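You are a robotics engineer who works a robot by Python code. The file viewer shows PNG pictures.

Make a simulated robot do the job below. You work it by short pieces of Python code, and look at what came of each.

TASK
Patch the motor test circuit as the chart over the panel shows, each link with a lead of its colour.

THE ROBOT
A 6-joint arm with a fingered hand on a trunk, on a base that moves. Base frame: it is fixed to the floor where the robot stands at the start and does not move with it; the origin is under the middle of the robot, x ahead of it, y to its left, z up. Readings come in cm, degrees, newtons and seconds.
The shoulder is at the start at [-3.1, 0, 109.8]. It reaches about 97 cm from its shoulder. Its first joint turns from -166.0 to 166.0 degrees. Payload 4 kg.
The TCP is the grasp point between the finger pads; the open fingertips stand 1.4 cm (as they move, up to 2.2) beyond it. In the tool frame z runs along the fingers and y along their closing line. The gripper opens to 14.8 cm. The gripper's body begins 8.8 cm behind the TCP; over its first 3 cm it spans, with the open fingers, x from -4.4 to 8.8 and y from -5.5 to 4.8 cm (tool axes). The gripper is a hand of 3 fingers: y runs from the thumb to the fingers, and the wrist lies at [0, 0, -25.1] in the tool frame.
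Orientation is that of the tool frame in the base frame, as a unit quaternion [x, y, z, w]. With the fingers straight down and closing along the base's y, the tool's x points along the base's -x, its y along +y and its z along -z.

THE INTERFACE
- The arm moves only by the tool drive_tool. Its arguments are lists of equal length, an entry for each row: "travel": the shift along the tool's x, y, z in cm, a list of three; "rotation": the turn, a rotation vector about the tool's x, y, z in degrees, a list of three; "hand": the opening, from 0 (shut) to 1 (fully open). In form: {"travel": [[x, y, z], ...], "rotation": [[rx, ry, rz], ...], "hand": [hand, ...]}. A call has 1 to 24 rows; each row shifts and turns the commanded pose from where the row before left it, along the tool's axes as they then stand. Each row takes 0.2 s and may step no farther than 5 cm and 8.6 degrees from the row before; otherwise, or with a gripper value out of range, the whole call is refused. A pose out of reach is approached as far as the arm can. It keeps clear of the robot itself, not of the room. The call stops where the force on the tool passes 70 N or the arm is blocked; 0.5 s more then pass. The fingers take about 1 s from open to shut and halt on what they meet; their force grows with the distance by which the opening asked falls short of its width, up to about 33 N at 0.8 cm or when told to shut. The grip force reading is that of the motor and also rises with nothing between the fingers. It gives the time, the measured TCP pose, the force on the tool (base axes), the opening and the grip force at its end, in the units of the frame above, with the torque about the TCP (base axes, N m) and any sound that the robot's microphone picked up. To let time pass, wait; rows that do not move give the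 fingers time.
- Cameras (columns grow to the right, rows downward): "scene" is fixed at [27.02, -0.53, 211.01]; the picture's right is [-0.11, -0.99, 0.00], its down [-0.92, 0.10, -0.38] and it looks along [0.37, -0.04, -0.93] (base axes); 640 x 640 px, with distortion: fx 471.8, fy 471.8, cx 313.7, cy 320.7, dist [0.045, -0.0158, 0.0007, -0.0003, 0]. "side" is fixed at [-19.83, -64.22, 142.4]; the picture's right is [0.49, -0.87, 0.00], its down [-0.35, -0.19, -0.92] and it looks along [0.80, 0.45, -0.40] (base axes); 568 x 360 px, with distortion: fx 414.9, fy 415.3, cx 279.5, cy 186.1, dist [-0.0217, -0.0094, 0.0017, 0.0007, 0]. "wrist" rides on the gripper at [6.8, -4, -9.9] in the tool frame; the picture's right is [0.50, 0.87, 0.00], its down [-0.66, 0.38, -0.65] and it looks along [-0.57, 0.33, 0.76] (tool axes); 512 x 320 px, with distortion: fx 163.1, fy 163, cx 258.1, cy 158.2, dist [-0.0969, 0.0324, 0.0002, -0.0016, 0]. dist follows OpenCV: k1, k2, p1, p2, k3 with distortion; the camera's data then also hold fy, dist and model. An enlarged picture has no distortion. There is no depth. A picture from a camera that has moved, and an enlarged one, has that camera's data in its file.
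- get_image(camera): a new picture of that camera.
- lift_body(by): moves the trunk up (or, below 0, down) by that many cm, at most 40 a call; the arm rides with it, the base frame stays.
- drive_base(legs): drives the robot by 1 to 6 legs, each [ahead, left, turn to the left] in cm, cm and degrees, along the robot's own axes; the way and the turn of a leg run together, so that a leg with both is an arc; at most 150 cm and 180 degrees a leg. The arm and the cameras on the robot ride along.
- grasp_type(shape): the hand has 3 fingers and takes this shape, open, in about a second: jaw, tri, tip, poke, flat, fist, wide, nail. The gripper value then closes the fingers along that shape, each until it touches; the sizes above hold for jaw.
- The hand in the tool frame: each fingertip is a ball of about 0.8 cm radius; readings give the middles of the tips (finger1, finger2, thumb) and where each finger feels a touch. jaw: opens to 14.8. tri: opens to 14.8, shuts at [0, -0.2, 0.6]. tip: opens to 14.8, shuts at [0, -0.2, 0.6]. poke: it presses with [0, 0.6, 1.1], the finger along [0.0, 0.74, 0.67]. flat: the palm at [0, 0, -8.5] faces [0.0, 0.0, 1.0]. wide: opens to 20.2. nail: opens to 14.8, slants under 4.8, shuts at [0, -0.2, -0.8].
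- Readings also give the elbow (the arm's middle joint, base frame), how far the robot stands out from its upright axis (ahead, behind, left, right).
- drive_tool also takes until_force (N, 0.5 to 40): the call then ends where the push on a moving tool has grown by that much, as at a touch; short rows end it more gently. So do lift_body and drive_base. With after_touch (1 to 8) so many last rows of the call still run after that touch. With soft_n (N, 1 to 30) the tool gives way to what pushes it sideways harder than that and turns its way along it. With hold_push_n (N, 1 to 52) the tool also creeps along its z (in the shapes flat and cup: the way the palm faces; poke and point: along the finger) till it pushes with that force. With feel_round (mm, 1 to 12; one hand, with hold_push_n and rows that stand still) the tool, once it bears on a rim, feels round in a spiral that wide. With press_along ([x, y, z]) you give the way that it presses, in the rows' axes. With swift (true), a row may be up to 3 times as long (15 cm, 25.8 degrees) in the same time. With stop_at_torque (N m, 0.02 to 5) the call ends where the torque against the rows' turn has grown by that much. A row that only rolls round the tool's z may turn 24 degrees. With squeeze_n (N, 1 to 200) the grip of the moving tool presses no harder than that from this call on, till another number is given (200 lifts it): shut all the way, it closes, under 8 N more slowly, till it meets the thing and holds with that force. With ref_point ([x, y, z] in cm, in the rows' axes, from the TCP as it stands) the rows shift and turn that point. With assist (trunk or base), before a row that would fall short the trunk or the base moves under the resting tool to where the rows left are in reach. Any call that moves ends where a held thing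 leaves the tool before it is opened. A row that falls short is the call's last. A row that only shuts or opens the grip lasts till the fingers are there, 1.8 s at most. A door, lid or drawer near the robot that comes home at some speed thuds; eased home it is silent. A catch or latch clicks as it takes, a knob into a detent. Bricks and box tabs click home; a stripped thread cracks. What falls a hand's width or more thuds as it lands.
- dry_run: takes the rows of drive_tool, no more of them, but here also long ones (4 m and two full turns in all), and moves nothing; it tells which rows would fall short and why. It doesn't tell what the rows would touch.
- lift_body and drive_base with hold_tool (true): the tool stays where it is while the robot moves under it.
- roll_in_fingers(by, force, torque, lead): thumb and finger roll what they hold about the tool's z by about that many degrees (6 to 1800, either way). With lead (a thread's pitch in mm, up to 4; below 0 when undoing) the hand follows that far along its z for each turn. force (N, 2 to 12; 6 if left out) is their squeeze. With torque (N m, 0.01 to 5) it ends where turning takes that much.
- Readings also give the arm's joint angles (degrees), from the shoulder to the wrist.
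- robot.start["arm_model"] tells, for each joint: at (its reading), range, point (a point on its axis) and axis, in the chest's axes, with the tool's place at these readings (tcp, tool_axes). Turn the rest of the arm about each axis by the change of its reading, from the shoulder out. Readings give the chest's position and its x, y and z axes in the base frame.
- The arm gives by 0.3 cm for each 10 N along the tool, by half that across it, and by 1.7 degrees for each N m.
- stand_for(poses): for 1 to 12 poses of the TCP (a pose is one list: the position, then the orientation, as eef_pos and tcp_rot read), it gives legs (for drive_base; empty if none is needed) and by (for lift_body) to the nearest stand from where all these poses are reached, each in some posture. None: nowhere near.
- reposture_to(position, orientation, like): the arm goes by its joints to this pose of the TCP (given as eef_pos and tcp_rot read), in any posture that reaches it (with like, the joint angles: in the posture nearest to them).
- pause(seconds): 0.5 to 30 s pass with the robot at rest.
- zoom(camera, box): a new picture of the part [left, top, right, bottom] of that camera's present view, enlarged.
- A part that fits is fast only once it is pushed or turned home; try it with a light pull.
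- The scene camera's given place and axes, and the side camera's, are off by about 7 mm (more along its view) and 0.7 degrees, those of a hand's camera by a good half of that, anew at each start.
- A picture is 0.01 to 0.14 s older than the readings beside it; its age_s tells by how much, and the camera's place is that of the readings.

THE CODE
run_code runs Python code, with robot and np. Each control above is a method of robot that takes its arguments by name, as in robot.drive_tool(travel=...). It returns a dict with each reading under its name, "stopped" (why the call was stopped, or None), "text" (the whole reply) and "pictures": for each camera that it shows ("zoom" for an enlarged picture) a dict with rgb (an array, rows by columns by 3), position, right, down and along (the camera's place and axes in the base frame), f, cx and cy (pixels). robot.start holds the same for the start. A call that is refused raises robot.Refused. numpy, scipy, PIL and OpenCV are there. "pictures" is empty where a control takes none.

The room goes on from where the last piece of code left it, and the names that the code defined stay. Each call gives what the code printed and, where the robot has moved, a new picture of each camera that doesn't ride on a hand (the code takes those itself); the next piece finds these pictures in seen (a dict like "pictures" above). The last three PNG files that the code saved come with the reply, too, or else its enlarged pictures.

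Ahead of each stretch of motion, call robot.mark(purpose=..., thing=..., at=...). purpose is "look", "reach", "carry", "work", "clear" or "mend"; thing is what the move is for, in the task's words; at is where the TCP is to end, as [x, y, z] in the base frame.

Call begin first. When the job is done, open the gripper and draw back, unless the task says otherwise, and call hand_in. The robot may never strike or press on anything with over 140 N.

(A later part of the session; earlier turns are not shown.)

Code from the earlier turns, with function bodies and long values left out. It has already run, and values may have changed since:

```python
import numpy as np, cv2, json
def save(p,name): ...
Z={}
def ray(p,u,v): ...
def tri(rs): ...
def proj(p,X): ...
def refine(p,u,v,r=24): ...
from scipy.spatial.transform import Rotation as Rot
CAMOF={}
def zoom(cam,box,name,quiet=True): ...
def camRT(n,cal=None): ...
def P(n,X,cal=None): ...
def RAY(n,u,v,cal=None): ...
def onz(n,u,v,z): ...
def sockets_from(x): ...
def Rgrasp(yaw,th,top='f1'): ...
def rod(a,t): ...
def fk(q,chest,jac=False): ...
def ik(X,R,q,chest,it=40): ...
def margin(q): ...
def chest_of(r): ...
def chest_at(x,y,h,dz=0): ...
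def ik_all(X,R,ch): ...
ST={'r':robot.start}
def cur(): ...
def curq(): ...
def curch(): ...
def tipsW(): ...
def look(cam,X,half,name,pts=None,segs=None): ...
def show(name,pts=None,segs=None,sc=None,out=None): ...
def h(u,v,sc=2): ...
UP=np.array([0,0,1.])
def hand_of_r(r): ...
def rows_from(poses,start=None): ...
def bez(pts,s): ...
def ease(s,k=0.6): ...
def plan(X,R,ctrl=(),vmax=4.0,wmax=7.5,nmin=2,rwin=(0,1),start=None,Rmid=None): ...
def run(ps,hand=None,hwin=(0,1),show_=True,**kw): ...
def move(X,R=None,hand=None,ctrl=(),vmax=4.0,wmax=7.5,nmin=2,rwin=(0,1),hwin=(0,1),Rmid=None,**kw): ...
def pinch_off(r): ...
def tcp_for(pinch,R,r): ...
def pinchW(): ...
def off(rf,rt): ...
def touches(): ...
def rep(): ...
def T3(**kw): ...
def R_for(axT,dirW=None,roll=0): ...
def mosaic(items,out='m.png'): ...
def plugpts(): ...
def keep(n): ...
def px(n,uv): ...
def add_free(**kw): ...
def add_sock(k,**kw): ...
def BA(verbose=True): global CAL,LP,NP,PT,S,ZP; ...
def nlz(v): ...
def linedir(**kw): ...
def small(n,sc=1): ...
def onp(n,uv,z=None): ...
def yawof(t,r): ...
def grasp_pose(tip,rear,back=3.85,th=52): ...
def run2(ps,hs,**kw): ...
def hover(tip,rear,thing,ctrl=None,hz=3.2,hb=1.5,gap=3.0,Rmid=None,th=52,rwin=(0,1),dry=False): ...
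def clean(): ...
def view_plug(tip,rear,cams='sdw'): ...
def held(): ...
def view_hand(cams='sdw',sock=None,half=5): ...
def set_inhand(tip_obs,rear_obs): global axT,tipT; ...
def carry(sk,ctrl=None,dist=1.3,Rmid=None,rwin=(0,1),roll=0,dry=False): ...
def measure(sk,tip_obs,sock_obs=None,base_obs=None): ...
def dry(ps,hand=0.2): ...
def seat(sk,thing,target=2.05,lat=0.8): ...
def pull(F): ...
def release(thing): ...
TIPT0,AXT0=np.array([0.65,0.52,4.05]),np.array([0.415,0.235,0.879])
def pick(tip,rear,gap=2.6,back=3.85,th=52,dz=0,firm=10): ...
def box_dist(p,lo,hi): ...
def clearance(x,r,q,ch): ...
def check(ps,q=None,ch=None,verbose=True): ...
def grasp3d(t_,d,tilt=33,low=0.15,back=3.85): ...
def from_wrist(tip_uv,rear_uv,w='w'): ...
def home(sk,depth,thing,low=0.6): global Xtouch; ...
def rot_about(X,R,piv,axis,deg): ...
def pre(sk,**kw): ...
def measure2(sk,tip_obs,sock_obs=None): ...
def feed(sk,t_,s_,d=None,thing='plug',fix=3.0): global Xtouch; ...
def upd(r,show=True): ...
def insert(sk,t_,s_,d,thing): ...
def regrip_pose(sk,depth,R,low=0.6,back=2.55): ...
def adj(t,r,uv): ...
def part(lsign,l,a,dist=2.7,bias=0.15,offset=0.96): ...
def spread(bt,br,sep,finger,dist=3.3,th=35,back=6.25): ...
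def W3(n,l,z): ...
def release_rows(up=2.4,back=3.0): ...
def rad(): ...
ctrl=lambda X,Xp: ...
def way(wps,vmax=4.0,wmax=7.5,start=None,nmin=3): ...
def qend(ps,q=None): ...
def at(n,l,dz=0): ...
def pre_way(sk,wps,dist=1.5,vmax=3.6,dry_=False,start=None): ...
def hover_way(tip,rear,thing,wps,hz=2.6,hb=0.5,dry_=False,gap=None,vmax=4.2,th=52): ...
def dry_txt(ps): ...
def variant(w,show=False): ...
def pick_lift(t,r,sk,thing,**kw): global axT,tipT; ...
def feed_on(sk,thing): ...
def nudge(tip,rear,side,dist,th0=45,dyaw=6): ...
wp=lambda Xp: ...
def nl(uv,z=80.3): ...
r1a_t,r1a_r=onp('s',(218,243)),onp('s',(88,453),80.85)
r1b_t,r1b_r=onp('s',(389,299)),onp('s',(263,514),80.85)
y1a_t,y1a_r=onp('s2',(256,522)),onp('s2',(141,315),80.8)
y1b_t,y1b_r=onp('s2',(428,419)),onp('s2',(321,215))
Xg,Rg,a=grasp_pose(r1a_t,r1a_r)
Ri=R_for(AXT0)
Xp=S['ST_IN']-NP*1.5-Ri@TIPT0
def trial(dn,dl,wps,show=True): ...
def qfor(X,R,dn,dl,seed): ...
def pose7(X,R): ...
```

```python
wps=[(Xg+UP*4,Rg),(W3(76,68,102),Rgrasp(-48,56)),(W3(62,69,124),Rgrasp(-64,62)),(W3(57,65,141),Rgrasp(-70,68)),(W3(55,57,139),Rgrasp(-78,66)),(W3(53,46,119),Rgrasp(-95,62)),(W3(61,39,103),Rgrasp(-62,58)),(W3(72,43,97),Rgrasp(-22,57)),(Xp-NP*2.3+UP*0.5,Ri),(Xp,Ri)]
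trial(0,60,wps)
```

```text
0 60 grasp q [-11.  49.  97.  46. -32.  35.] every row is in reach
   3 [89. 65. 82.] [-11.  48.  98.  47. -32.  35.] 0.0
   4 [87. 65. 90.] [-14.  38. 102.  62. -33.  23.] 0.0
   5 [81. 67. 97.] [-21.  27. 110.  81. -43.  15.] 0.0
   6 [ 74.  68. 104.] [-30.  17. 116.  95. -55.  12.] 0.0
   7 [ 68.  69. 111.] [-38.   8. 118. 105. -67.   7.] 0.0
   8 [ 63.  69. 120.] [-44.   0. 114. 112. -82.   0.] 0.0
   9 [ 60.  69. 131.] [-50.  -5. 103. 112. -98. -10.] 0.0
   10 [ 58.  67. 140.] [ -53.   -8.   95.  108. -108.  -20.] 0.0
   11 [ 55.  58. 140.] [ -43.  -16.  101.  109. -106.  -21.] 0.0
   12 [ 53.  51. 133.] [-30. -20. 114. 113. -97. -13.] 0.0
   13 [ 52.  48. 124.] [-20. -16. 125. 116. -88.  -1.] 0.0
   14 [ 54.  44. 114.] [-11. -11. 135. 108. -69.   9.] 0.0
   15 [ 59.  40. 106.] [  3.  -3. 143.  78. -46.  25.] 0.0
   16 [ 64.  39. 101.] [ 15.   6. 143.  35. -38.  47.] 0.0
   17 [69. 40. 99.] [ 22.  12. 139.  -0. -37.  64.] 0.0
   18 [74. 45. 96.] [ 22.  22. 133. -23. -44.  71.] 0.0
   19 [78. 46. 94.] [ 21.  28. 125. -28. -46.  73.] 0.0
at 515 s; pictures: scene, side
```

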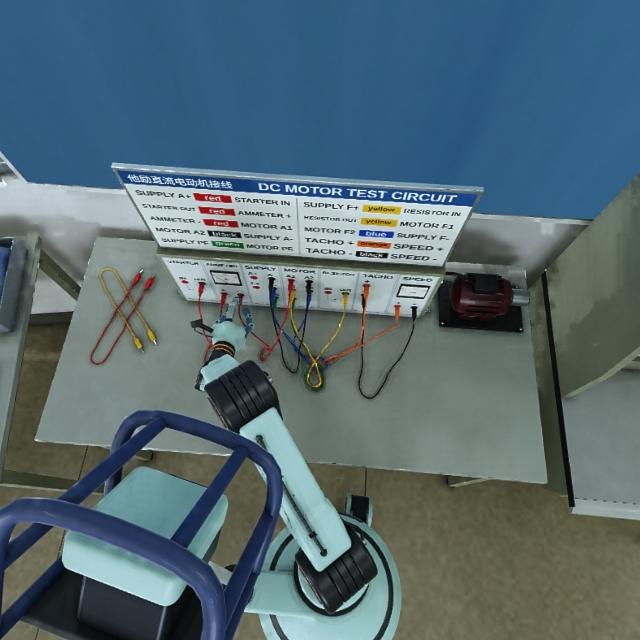

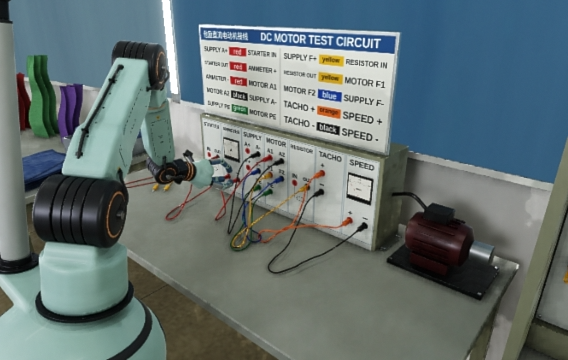

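```python
X,R=cur()
ps=way([(X-NP*4.5+UP*5,Rgrasp(-11,57)),(W3(71,24,102),Rgrasp(-18,56)),(W3(74,9,104),Rgrasp(-26,56))]); assert check(ps)
robot.mark(purpose='reach',thing='last red lead',at=Xg.tolist())
r=run(ps)
if not r['stopped']:
    upd(robot.drive_base(legs=[[0,60,0]])); print(nlz(cur()[0]).round(1),ST['r']['robot x, y, heading'],nlz(np.array(ST['r']['robot x, y, heading'][:2]+[0])).round(1))
    if not ST['r']['stopped']:
        wp=lambda Xg,a:[(Xg+UP*10-a*4.5,None)]
        hover_way(r1a_t,r1a_r,'last red lead',wp); clean(); view_plug(r1a_t,r1a_r,'sw')
```

```text
plan: n 12 err 0.0 margin 19 maxstep 6 min|J6| 36 q [-23.   9. 128.  66. -36.  19.] clear (np.float64(8.7), 'ST_OUT:3', 0)
t 517.6 pos [74.13, -5.71, 103.88] F [-0.7, 0.0, 0.6] gap 2.58 grip 0.1  
t 523.1 pos [85.08, 53.06, 103.99] F [0.2, 0.0, 0.3] gap 2.58 grip 0.0  
[ 73.1  68.6 104. ] [32.51, 53.48, -10.2] [21.5 58.8  0. ]
plan: n 9 err 0.0 margin 20 maxstep 6 min|J6| 31 q [-12.  46.  98.  52. -31.  31.] clear (np.float64(6.3), 'table:2', 8)
t 525.3 pos [99.34, 46.3, 84.1] F [-0.1, 0.0, 0.3] gap 2.58 grip 0.0  
[2.22, 2.18, 2.16]
at 525 s; pictures: scene, side, s.png, w.png
```

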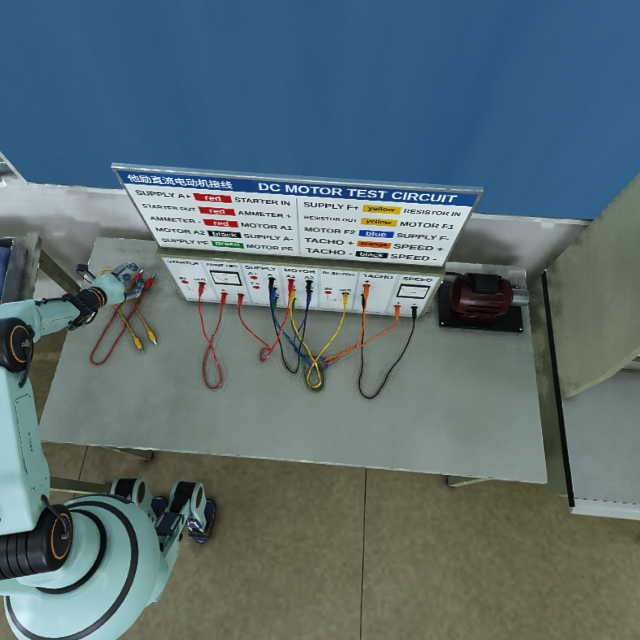

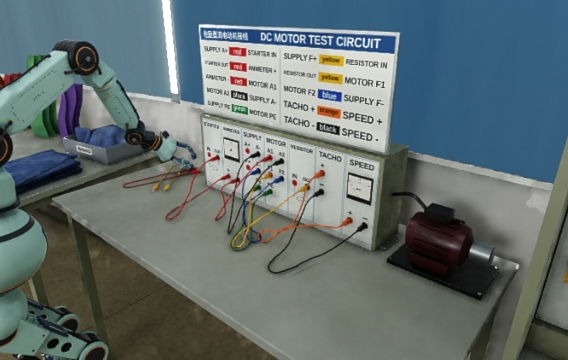

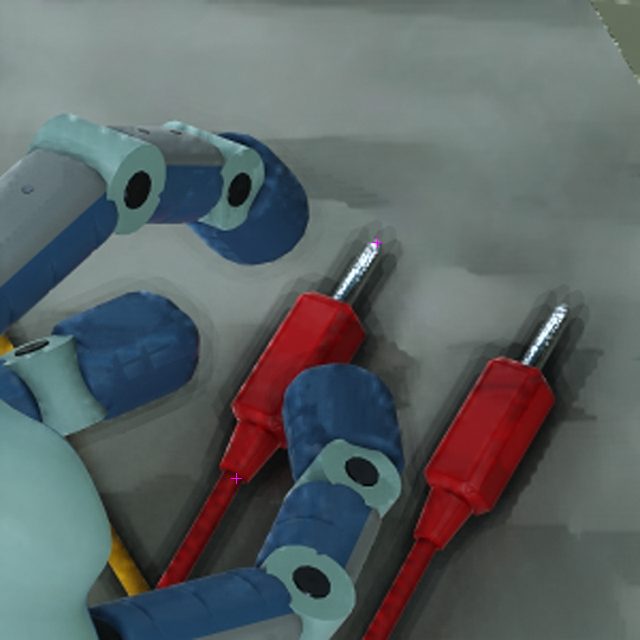

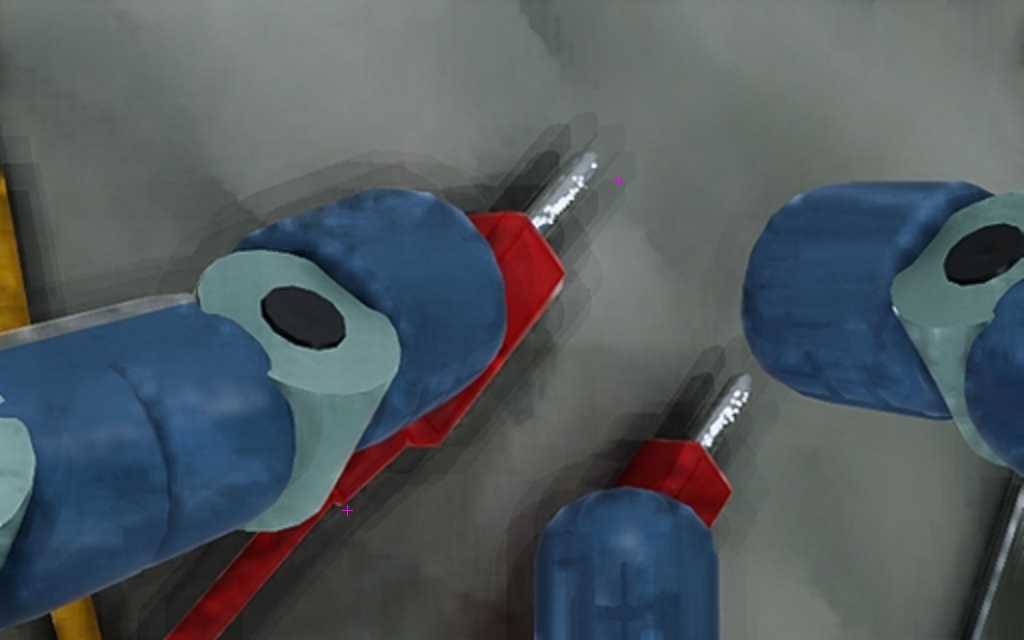

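```python
print(nlz(onp('w',(594,154))-r1a_t).round(2),nlz(onp('w',(748,376))-r1b_t).round(2))
print(T3(s=(376,242),w=(594,154)),nlz(T3(s=(376,242),w=(594,154))[0]).round(2))
tw=tipsW(); show('s',list(tw)); look('side',(r1a_t+r1a_r)/2+UP*2,7,'d',list(tw)+[r1a_t,r1b_t]); show('w',list(tw))
```

```text
[ 0.06  0.5  -0.  ] [ 0.01  0.56 -0.  ]
(array([103.2690563 ,  44.4208867 ,  80.31489571]), [np.float64(0.03024368036271923), np.float64(0.030243680362736575)]) [92.65 63.67 80.31]
at 525 s; pictures: s.png, d.png, w.png
```

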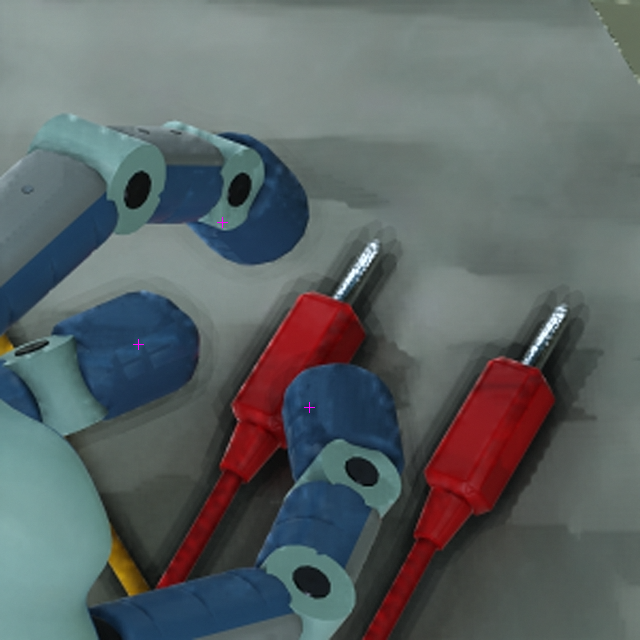

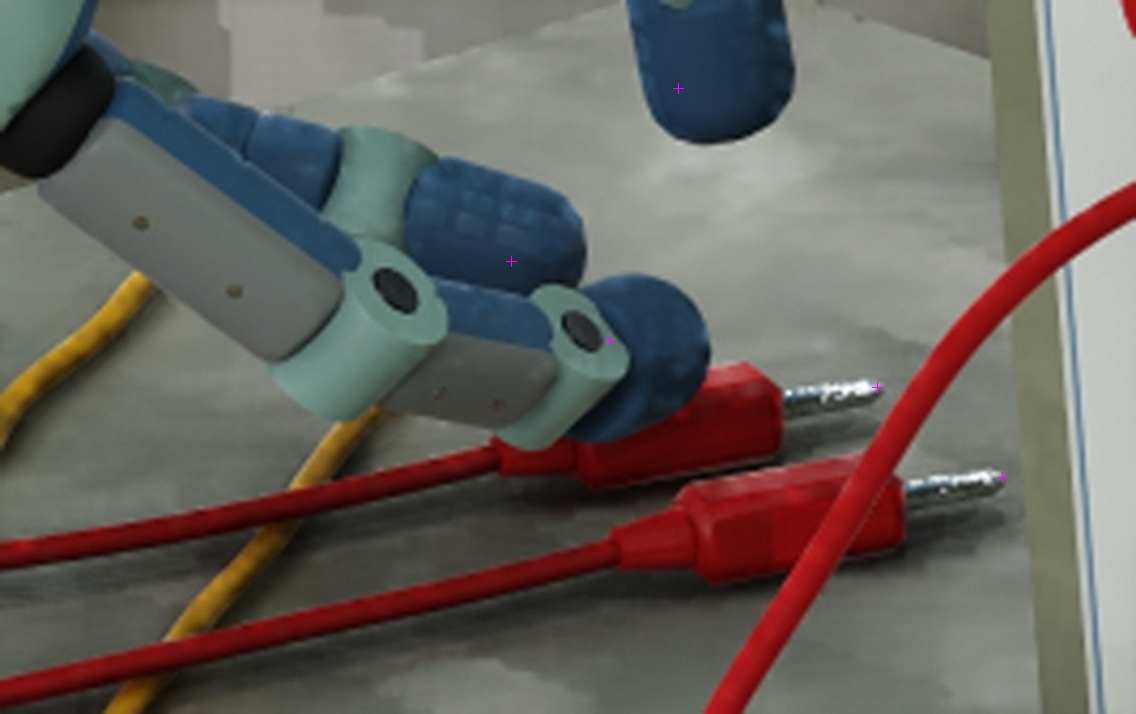

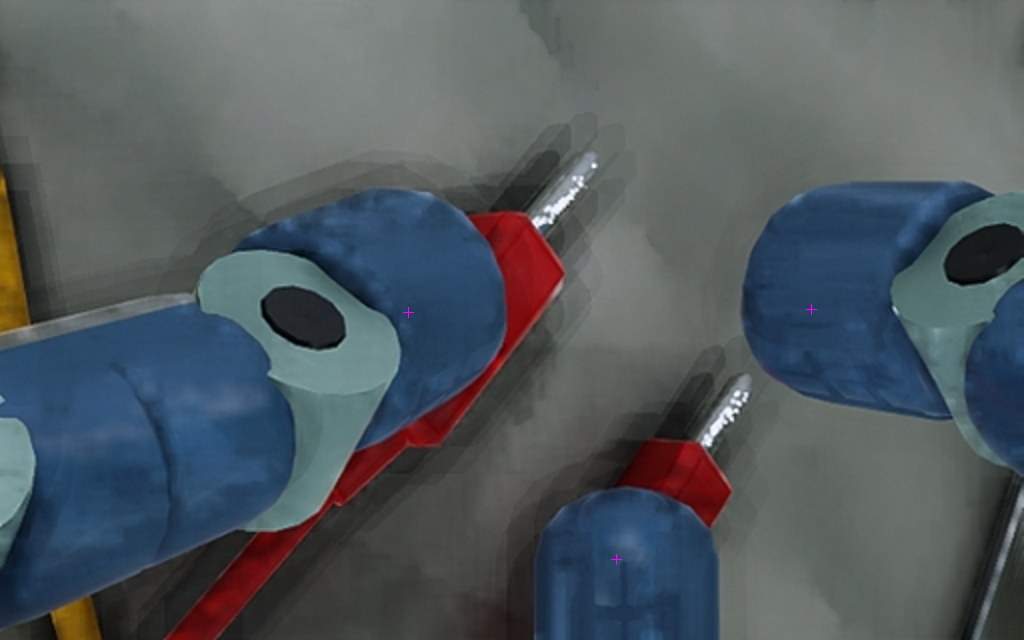

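```python
_camRT0=camRT; S0={k:v.copy() for k,v in S.items()}; OFF=np.zeros(3)
def camRT(n,cal=None):
    R,t=_camRT0(n,cal); return (R,t) if CAMOF[n]=='wrist' else (R,t+OFF)
def setoff(o):
    global OFF
    OFF=np.array(o,float)
    for k in S: S[k]=S0[k]+OFF
setoff(NP*0.04+LP*0.45)
r1a_t=r1a_t+OFF; r1a_r=r1a_r+OFF
def pick(tip,rear,gap=2.6,back=3.85,th=52,dz=0,firm=10):
    Xg,Rg,a=grasp_pose(tip,rear,back,th); Xg=Xg+UP*dz; X,R=cur()
    A=Xg+UP*0.5
    ps=plan(A,Rg,ctrl=[A+UP*0.5*(X[2]-A[2])],vmax=1.1,wmax=5,nmin=3); ps.append(ps[-1]); hs=[gap/14.8]*len(ps)
    r=run2(ps,hs,squeeze_n=200)
    if r['stopped']: return False
    ps=[(np.r_[Xg[:2],Xg[2]+z],Rg) for z in [0.35,0.22,0.1,0.0,-0.08,-0.14,-0.16,-0.16]]
    r=run2(ps,[0]*len(ps),squeeze_n=3); rep()
    if r['contact_force'][2]<4:
        r=run2([(Xg-UP*0.32,Rg)]*2,[0]*2,squeeze_n=3); rep()
    X,R=cur(); r=run2([(X,R)]*2,[0]*2,squeeze_n=firm); rep()
    e=cur()[0]-Xg; print('err',np.round([e@a,e@np.cross(UP,a),e[2]],2))
    return True
Xg,Rg,a=grasp_pose(r1a_t,r1a_r)
up_=[(Xg+UP*4,Rg),(W3(76,68,102),Rgrasp(-48,56)),(W3(62,69,124),Rgrasp(-64,62)),(W3(57,65,141),Rgrasp(-70,68))]
t=way(up_,start=(Xg,Rg),vmax=3.6,wmax=7.2); s=dry_txt([(Xg,Rg)]+t[1::2]); ok=check(t); print(s,ok)
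if s.startswith('every') and ok and pick_lift(r1a_t,r1a_r,'ST_IN','red plug',firm=17,gap=2.7):
    r=run(way(up_,vmax=3.6,wmax=7.2)); print(r['finger_gap'])
clean(); look('side',W3(68,62,92),32,'d'); look('scene',W3(70,64,81),24,'s')
```

```text
plan: n 24 err 0.0 margin 6 maxstep 8 min|J6| 31 q [ -51.   -8.   93.  107. -109.  -21.] clear (np.float64(4.4), 'table:2', 0)
every row is in reach True
t 526.3 pos [99.65, 46.52, 82.28] F [0.4, -0.7, -0.2] gap 2.58 grip 0.1  
t 528.1 pos [99.69, 46.45, 81.73] F [0.0, 1.3, 3.5] gap 0.8 grip 2.9  
tipsW [[100.22, 46.08, 81.92], [99.18, 45.21, 80.9], [100.29, 47.36, 80.84]]
touchW [[100.27, 46.14, 81.19], [99.36, 45.76, 80.87], [100.21, 46.94, 80.5]]
t 528.6 pos [99.72, 46.48, 81.68] F [0.2, 1.8, 10.3] gap 0.84 grip 3.3  
tipsW [[100.28, 46.18, 81.97], [99.23, 45.24, 80.85], [100.24, 47.41, 80.91]]
touchW [[100.48, 46.17, 81.09], [99.49, 45.76, 80.98], [100.38, 46.91, 80.34]]
t 529.7 pos [99.72, 46.44, 81.69] F [0.2, 0.1, 10.9] gap 0.78 grip 17.0  
tipsW [[100.27, 46.14, 81.98], [99.33, 45.34, 80.98], [100.23, 47.28, 80.99]]
touchW [[100.79, 45.79, 81.19], [99.46, 45.7, 81.12], [100.1, 46.87, 80.95]]
err [ 0.02 -0.04  0.01]
picked True [-1.   -0.99]
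t 534.9 pos [68.95, 52.35, 140.78] F [-0.8, 0.0, 0.7] gap 0.78 grip 11.9  
0.78
at 538 s; pictures: scene, side, d.png, s.png
```

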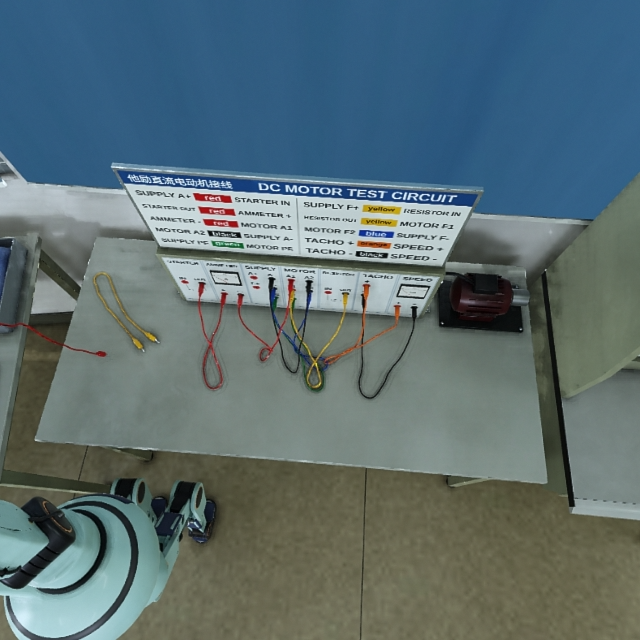

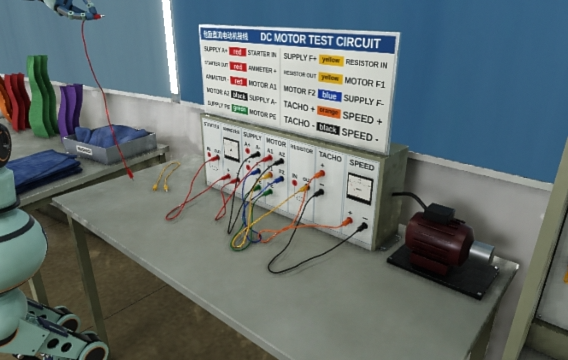

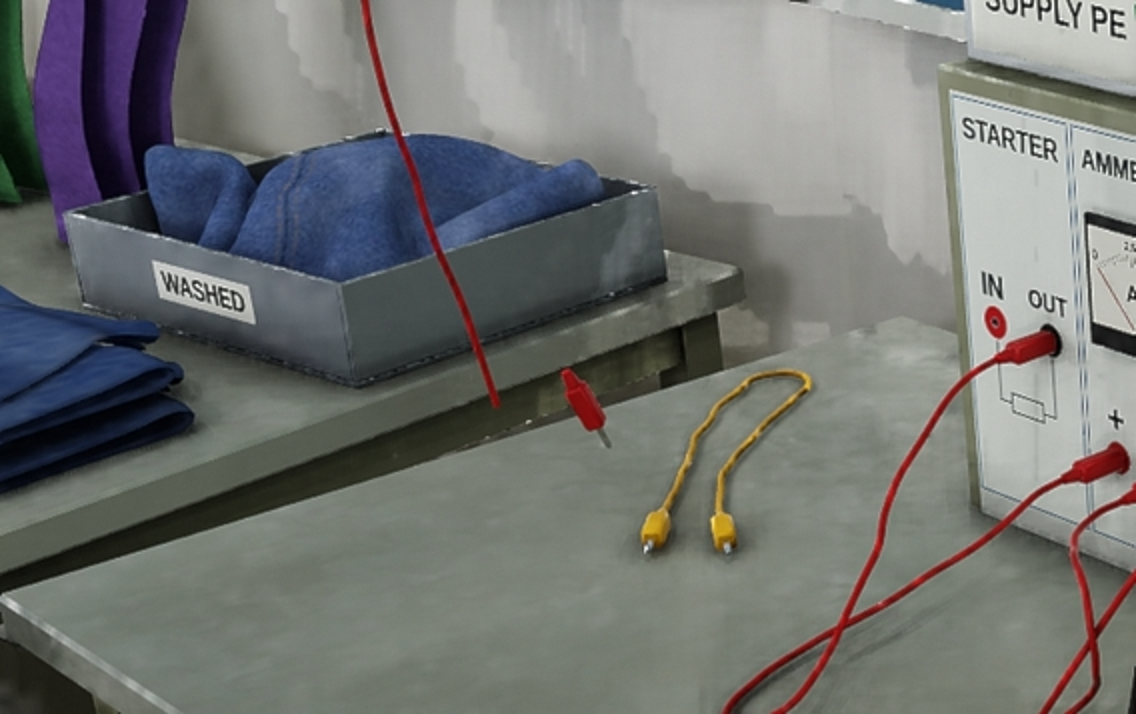

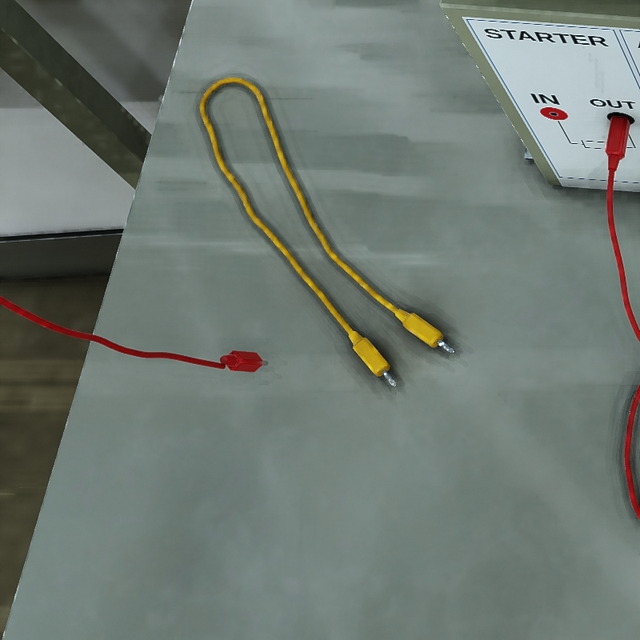

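```python
def redblob():
    p=robot.get_image(camera='side'); im=p['pictures']['side']['rgb'].astype(int)
    sub=im[140:215,55:160]; m=(sub[...,0]>120)&(sub[...,1]<60)&(sub[...,2]<70)
    ys,xs=np.nonzero(m)
    if len(ys)==0: return None
    k=ys>ys.max()-7
    return round(xs[k].mean()+55,1),round(ys[k].mean()+140,1)
for i in range(10):
    print(redblob(),end=' ')
r=robot.pause(seconds=3); print(r['t'])
for i in range(10):
    print(redblob(),end=' ')
```

```text
None (np.float64(106.0), np.float64(179.0)) None None None None None None None None 546.7
None None None None None None None None None None
at 547 s; pictures: scene, side
```

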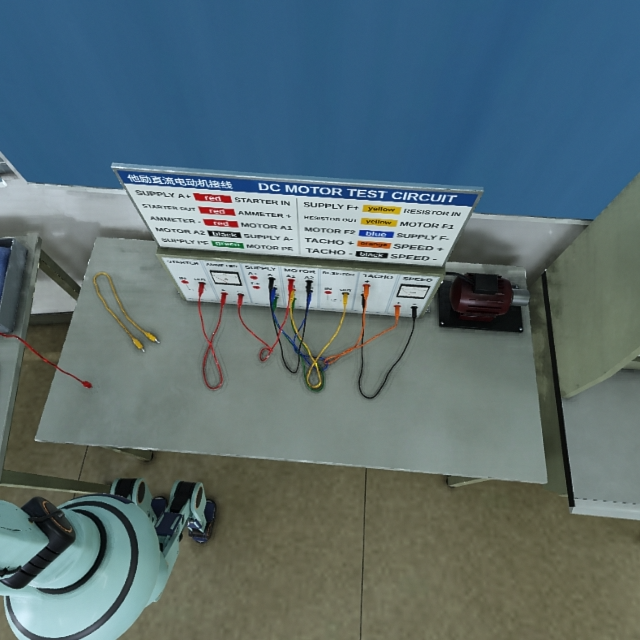

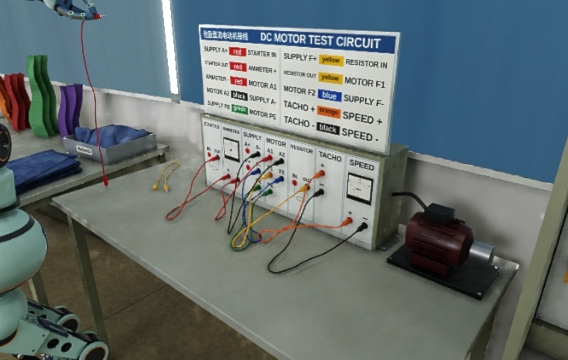

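```python
clean(); look('side',W3(54,69,84),12,'d'); look('scene',W3(54,69,84),12,'s')
wp=lambda Xp:[(W3(56,58,138),Rgrasp(-78,66)),(W3(53,46,119),Rgrasp(-95,62)),(W3(61,39.5,103),Rgrasp(-62,58)),(W3(72.5,43.5,97),Rgrasp(-22,57)),(Xp-NP*2.3+UP*0.5,None)]
t=pre_way('ST_IN',wp,dry_=True,vmax=3.3); s=dry_txt(t[:24]); print(s)
```

```text
plan: n 29 err 0.0 margin 4 maxstep 14 min|J6| 36 q [ 19.  28. 125. -24. -46.  71.] clear (np.float64(8.7), 'ST_OUT:2', 27)
every row is in reach
at 547 s; pictures: scene, side, d.png, s.png
```

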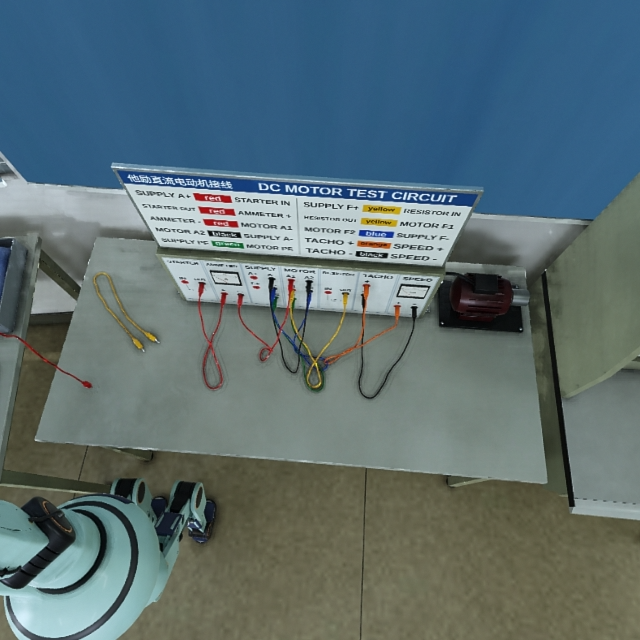

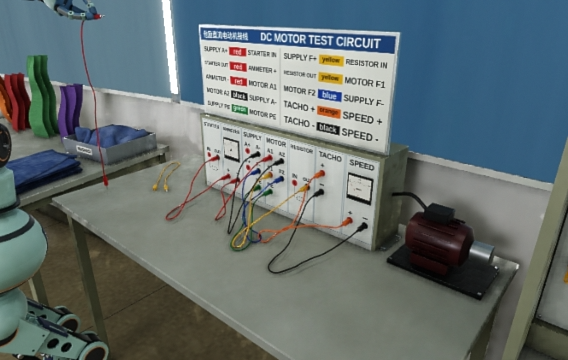

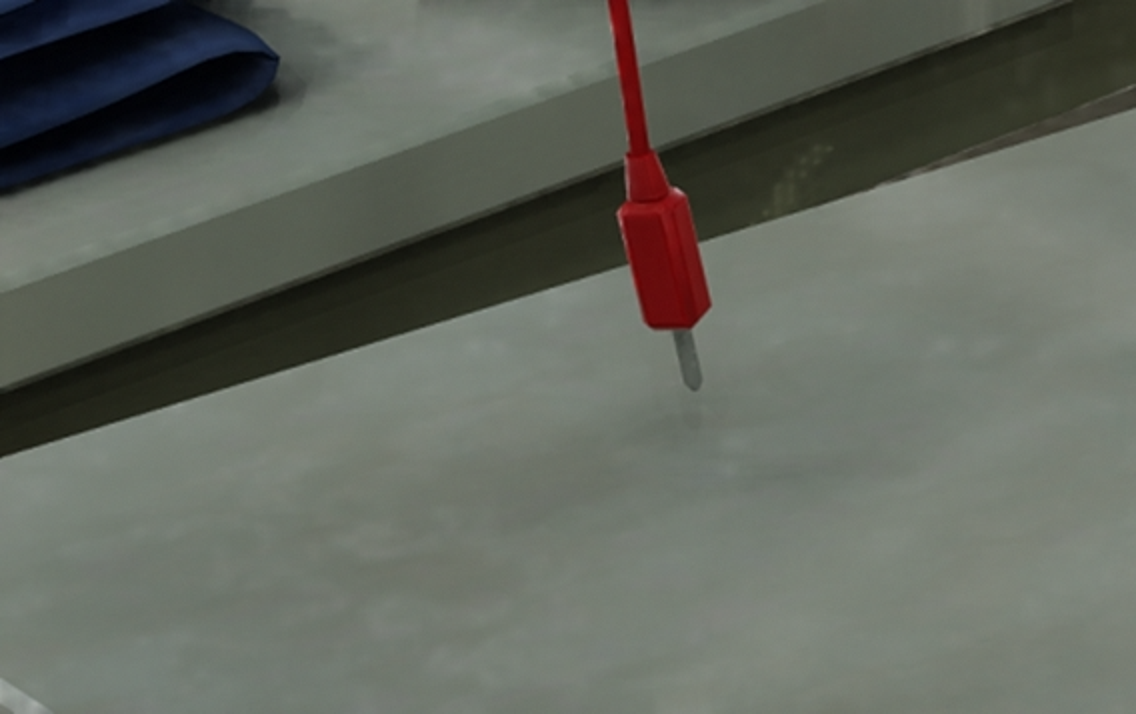

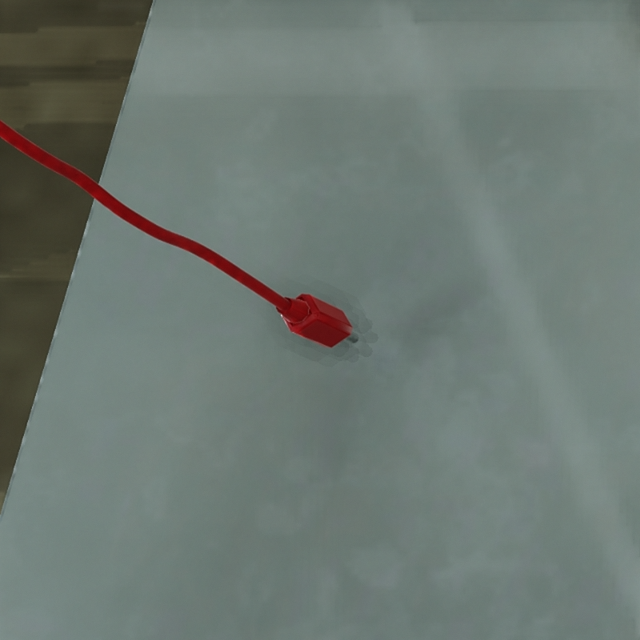

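```python
pre_way('ST_IN',wp,vmax=3.3); clean(); view_hand('sdw',sock='ST_IN')
```

```text
plan: n 29 err 0.0 margin 4 maxstep 14 min|J6| 36 q [ 19.  28. 125. -24. -46.  71.] clear (np.float64(8.7), 'ST_OUT:2', 27)
t 553.7 pos [85.51, 30.35, 94.0] F [1.1, -0.2, -0.3] gap 0.86 grip 12.0  
gap 0.86 grip 12.0
at 554 s; pictures: scene, side, s.png, d.png, w.png
```

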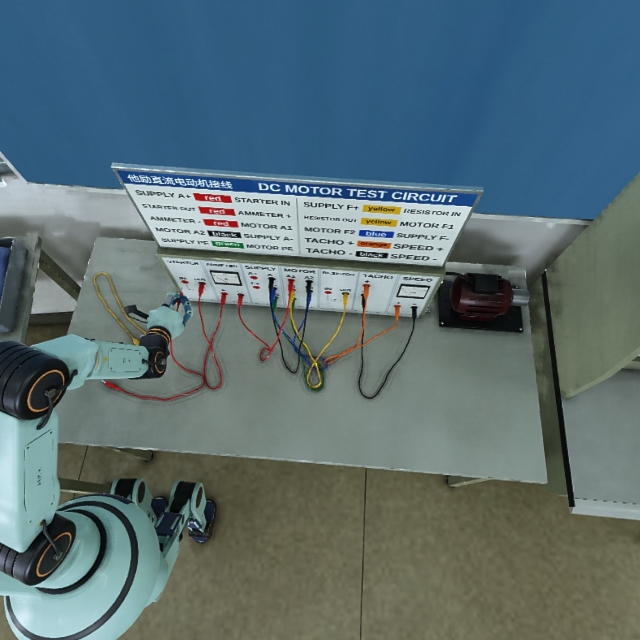

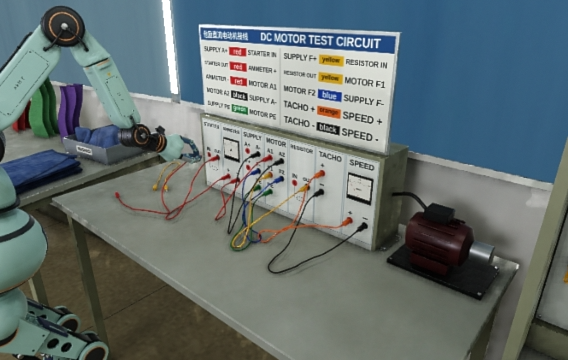

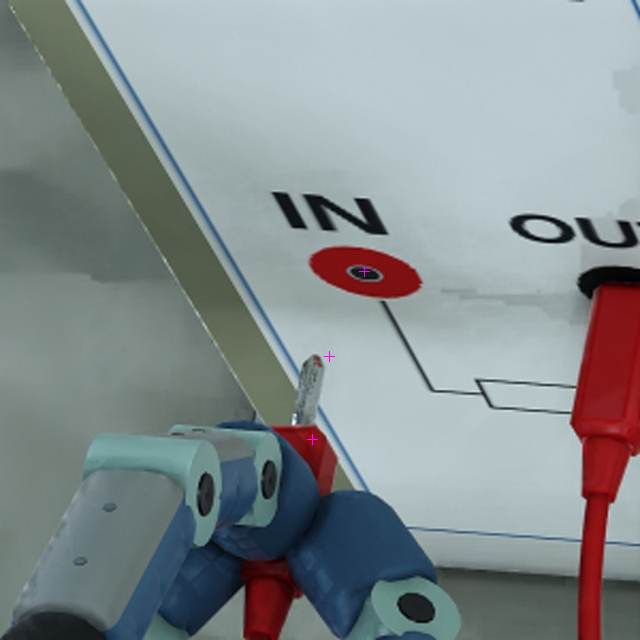

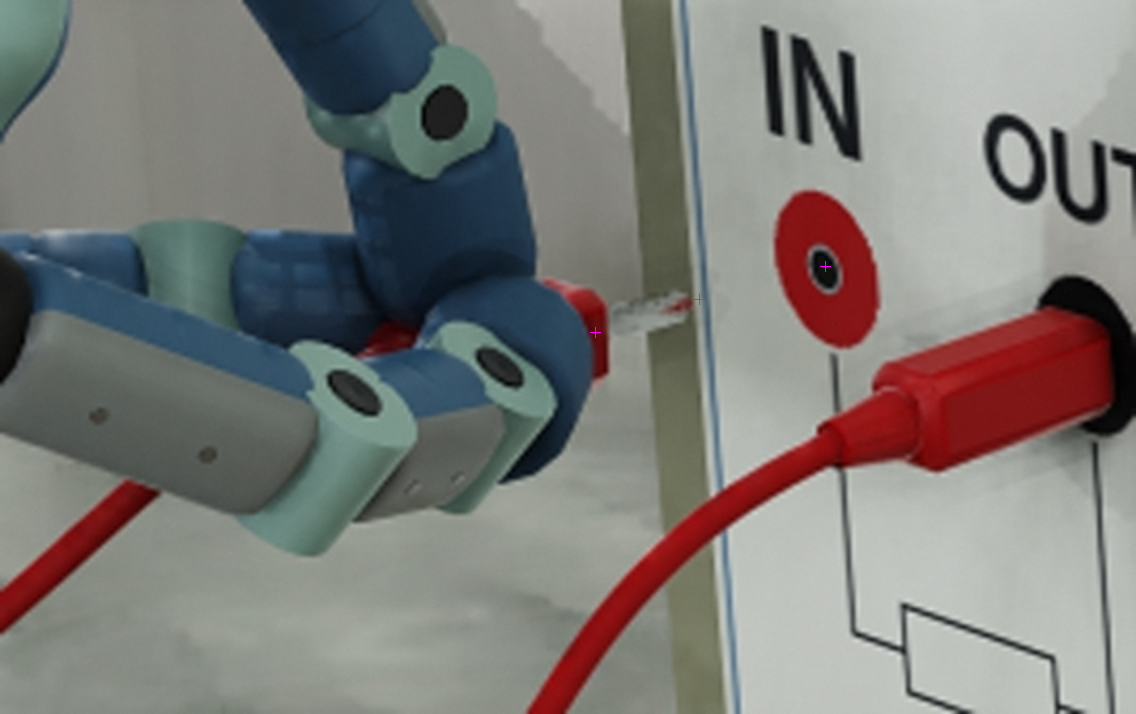

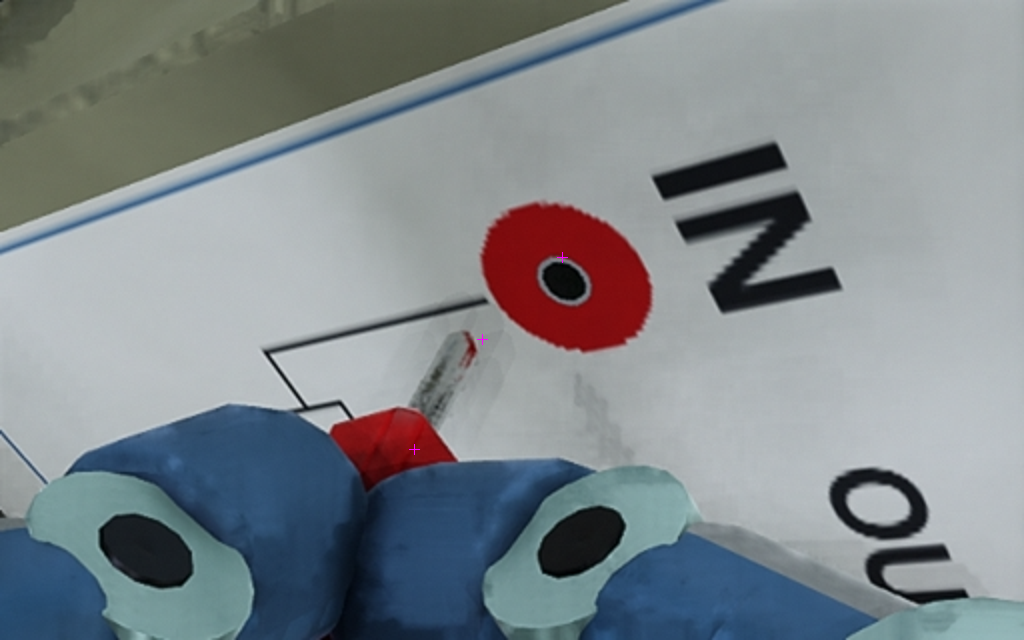

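```python
def fitoff(obs_list,z=True):
    from scipy.optimize import least_squares
    def f(p):
        setoff(W3(*p)-W3(0,0,0)); res=[]
        for o in obs_list:
            x,_=T3(**o)
            for n,uv in o.items():
                t,d=RAY(n,*px(n,uv)); res+=list(np.cross(d,x-t))
        return res+list(0.15*(np.array(p)-[0.04,0.25,0]))
    p=least_squares(f,[0.04,0.25,0],diff_step=1e-3,x_scale=0.1).x; f(p); print('OFF',p.round(2))
tip_o=dict(s=(316,356),d=(692,303),w=(467,333)); sock_o=dict(s=(365,273),d=(825,269),w=(565,281))
fitoff([tip_o,sock_o])
m=measure2('ST_IN',tip_o,sock_o)
```

```text
OFF [ 0.02  0.23 -0.06]
tip-sock [-1.58  0.61 -0.15] res [0.02 0.01 0.01] [0.01 0.01 0.01] dev [-0.03 -0.02 -0.02] behind 3.82 dir(l,z) [ 0.5 -6.4]
at 554 s; pictures: none, as the robot has not moved
```

```python
ok=insert('ST_IN',*m,'red plug'); print(ok)
if ok: release('red plug in STARTER IN')
clean(); look('scene',W3(70,57,80.7),7,'s'); look('side',W3(70,57,80.7),8,'d'); look('wrist',S['ST_IN']-NP*2,7,'w')
```

```text
feed: depth [ 1.07 -0.18  0.04] F [-2.4  2.1  1.2] stop True gap 0.85 tips [[-2.79, -0.14, 0.95], [-2.83, -1.13, 0.31], [-2.94, 0.75, 0.19]]
regrip shift [-0.26  0.09 -0.77]
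t 558.2 pos [87.49, 29.18, 92.93] F [-0.3, 0.7, 0.2] gap 2.57 grip 0.0  
t 559.6 pos [87.74, 29.27, 93.0] F [2.8, 0.2, 3.2] gap 0.94 grip 23.9  
tips [[-2.37, -0.07, 1.07], [-2.94, -1.14, -0.47], [-3.02, 0.96, -0.41]]
t 561.1 pos [88.46, 29.13, 93.17] F [-7.3, 2.9, 0.9] gap 1.05 grip 24.2 ['heard: snap'] 
depth [1.73 0.   0.02] F [-7.7  1.4  0.9]
t 562.7 pos [88.39, 29.12, 93.07] F [1.9, -0.1, -1.3] gap 1.04 grip 23.8  
pull depth [ 1.66 -0.02 -0.08] F [ 1.9  0.3 -1.3]
True
t 564.8 pos [85.4, 29.64, 95.41] F [0.3, -1.2, 0.0] gap 2.79 grip 0.1
at 565 s; pictures: scene, side, s.png, d.png, w.png
```

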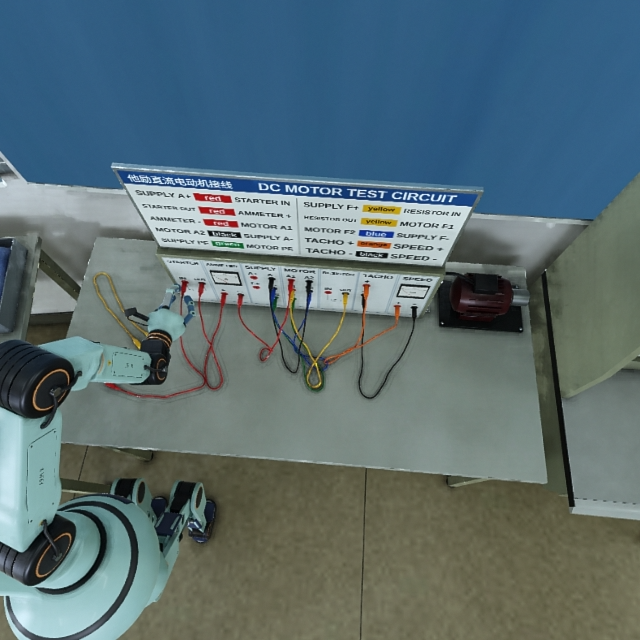

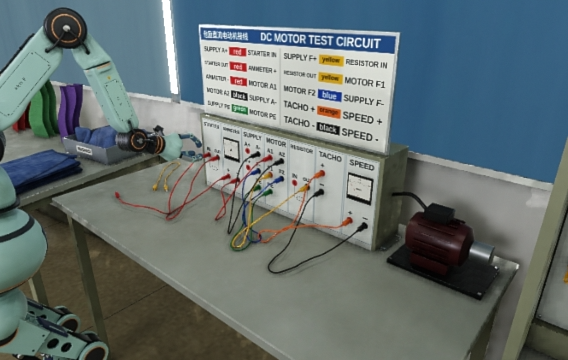

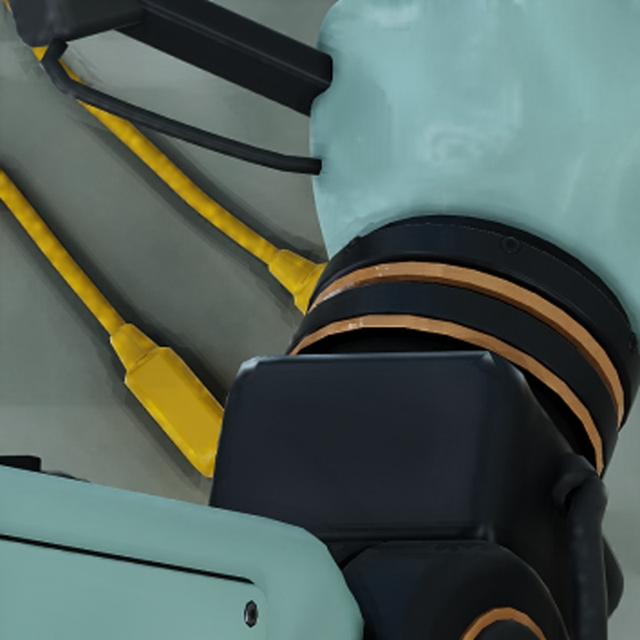

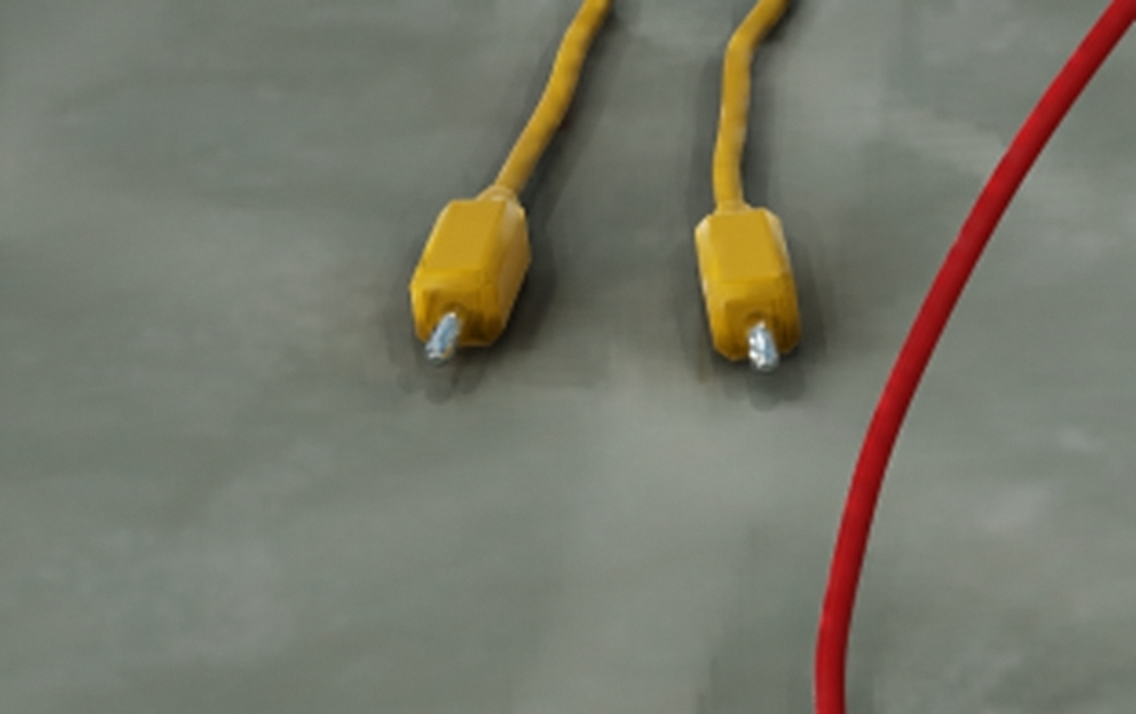

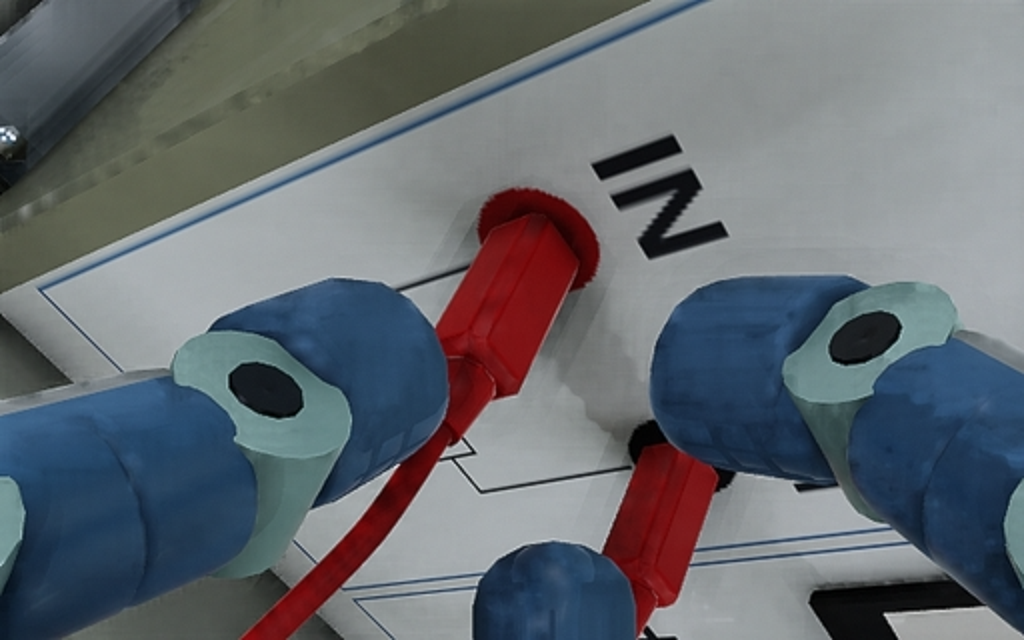

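```python
y1b_t=onp('d',(765,361)); y1b_r=onp('s',(273,259)); y1a_t=onp('d',(435,355)); y1a_r=onp('s',(119,336))
for t,r in[(y1a_t,y1a_r),(y1b_t,y1b_r)]: print(nlz(t).round(2),nlz(r).round(2),np.linalg.norm(t-r).round(2),round(yawof(t,r),1))
Xg,Rg,a=grasp_pose(y1b_t,y1b_r); lf=np.cross(UP,a)
for p in [(119,336),(80,280),(40,225),(0,175)]:
    v=onp('s',p,80.5)-y1b_t; print('twin cord back',(-v@a).round(1),'lat',(v@lf).round(1))
y=yawof(y1b_t,y1b_r)
wp=lambda Xg,a:[(W3(73,48,101),Rgrasp(-32,57)),(W3(70,54,98),Rgrasp(-85,53)),(Xg+UP*7-a*0.5,Rgrasp(y+8,48))]
t=hover_way(y1b_t,y1b_r,'yellow plug',wp,dry_=True,th=46,hz=2.4,hb=0.1); s=dry_txt(t[:24]); print(s)
```

```text
[66.41 57.4  80.73] [70.08 61.5  80.73] 5.51 -143.1
[69.35 53.69 80.73] [72.12 58.54 80.73] 5.59 -131.0
twin cord back 7.3 lat -3.2
twin cord back 8.9 lat -2.7
twin cord back 10.5 lat -2.3
twin cord back 12.0 lat -1.9
plan: n 19 err 0.0 margin 13 maxstep 22 min|J6| 32 q [-12.  56.  68. 146. -84.  28.] clear (np.float64(6.1), 'panel:3', 18)
every row is in reach
at 565 s; pictures: scene, side
```

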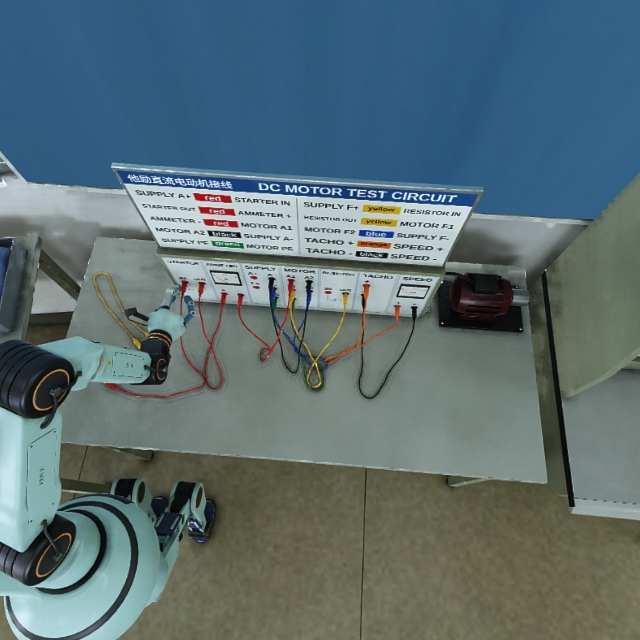

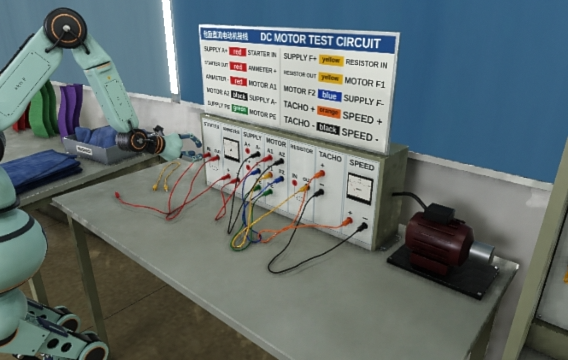

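```python
r=hover_way(y1b_t,y1b_r,'yellow plug',wp,th=46,hz=2.4,hb=0.1); clean(); view_plug(y1b_t,y1b_r,'w')
```

```text
plan: n 19 err 0.0 margin 13 maxstep 22 min|J6| 32 q [-12.  56.  68. 146. -84.  28.] clear (np.float64(6.1), 'panel:3', 18)
t 569.0 pos [81.04, 42.15, 84.16] F [0.4, -0.4, 0.2] gap 2.8 grip 0.0  
[2.13, 2.18, 2.23]
at 569 s; pictures: scene, side, w.png
```

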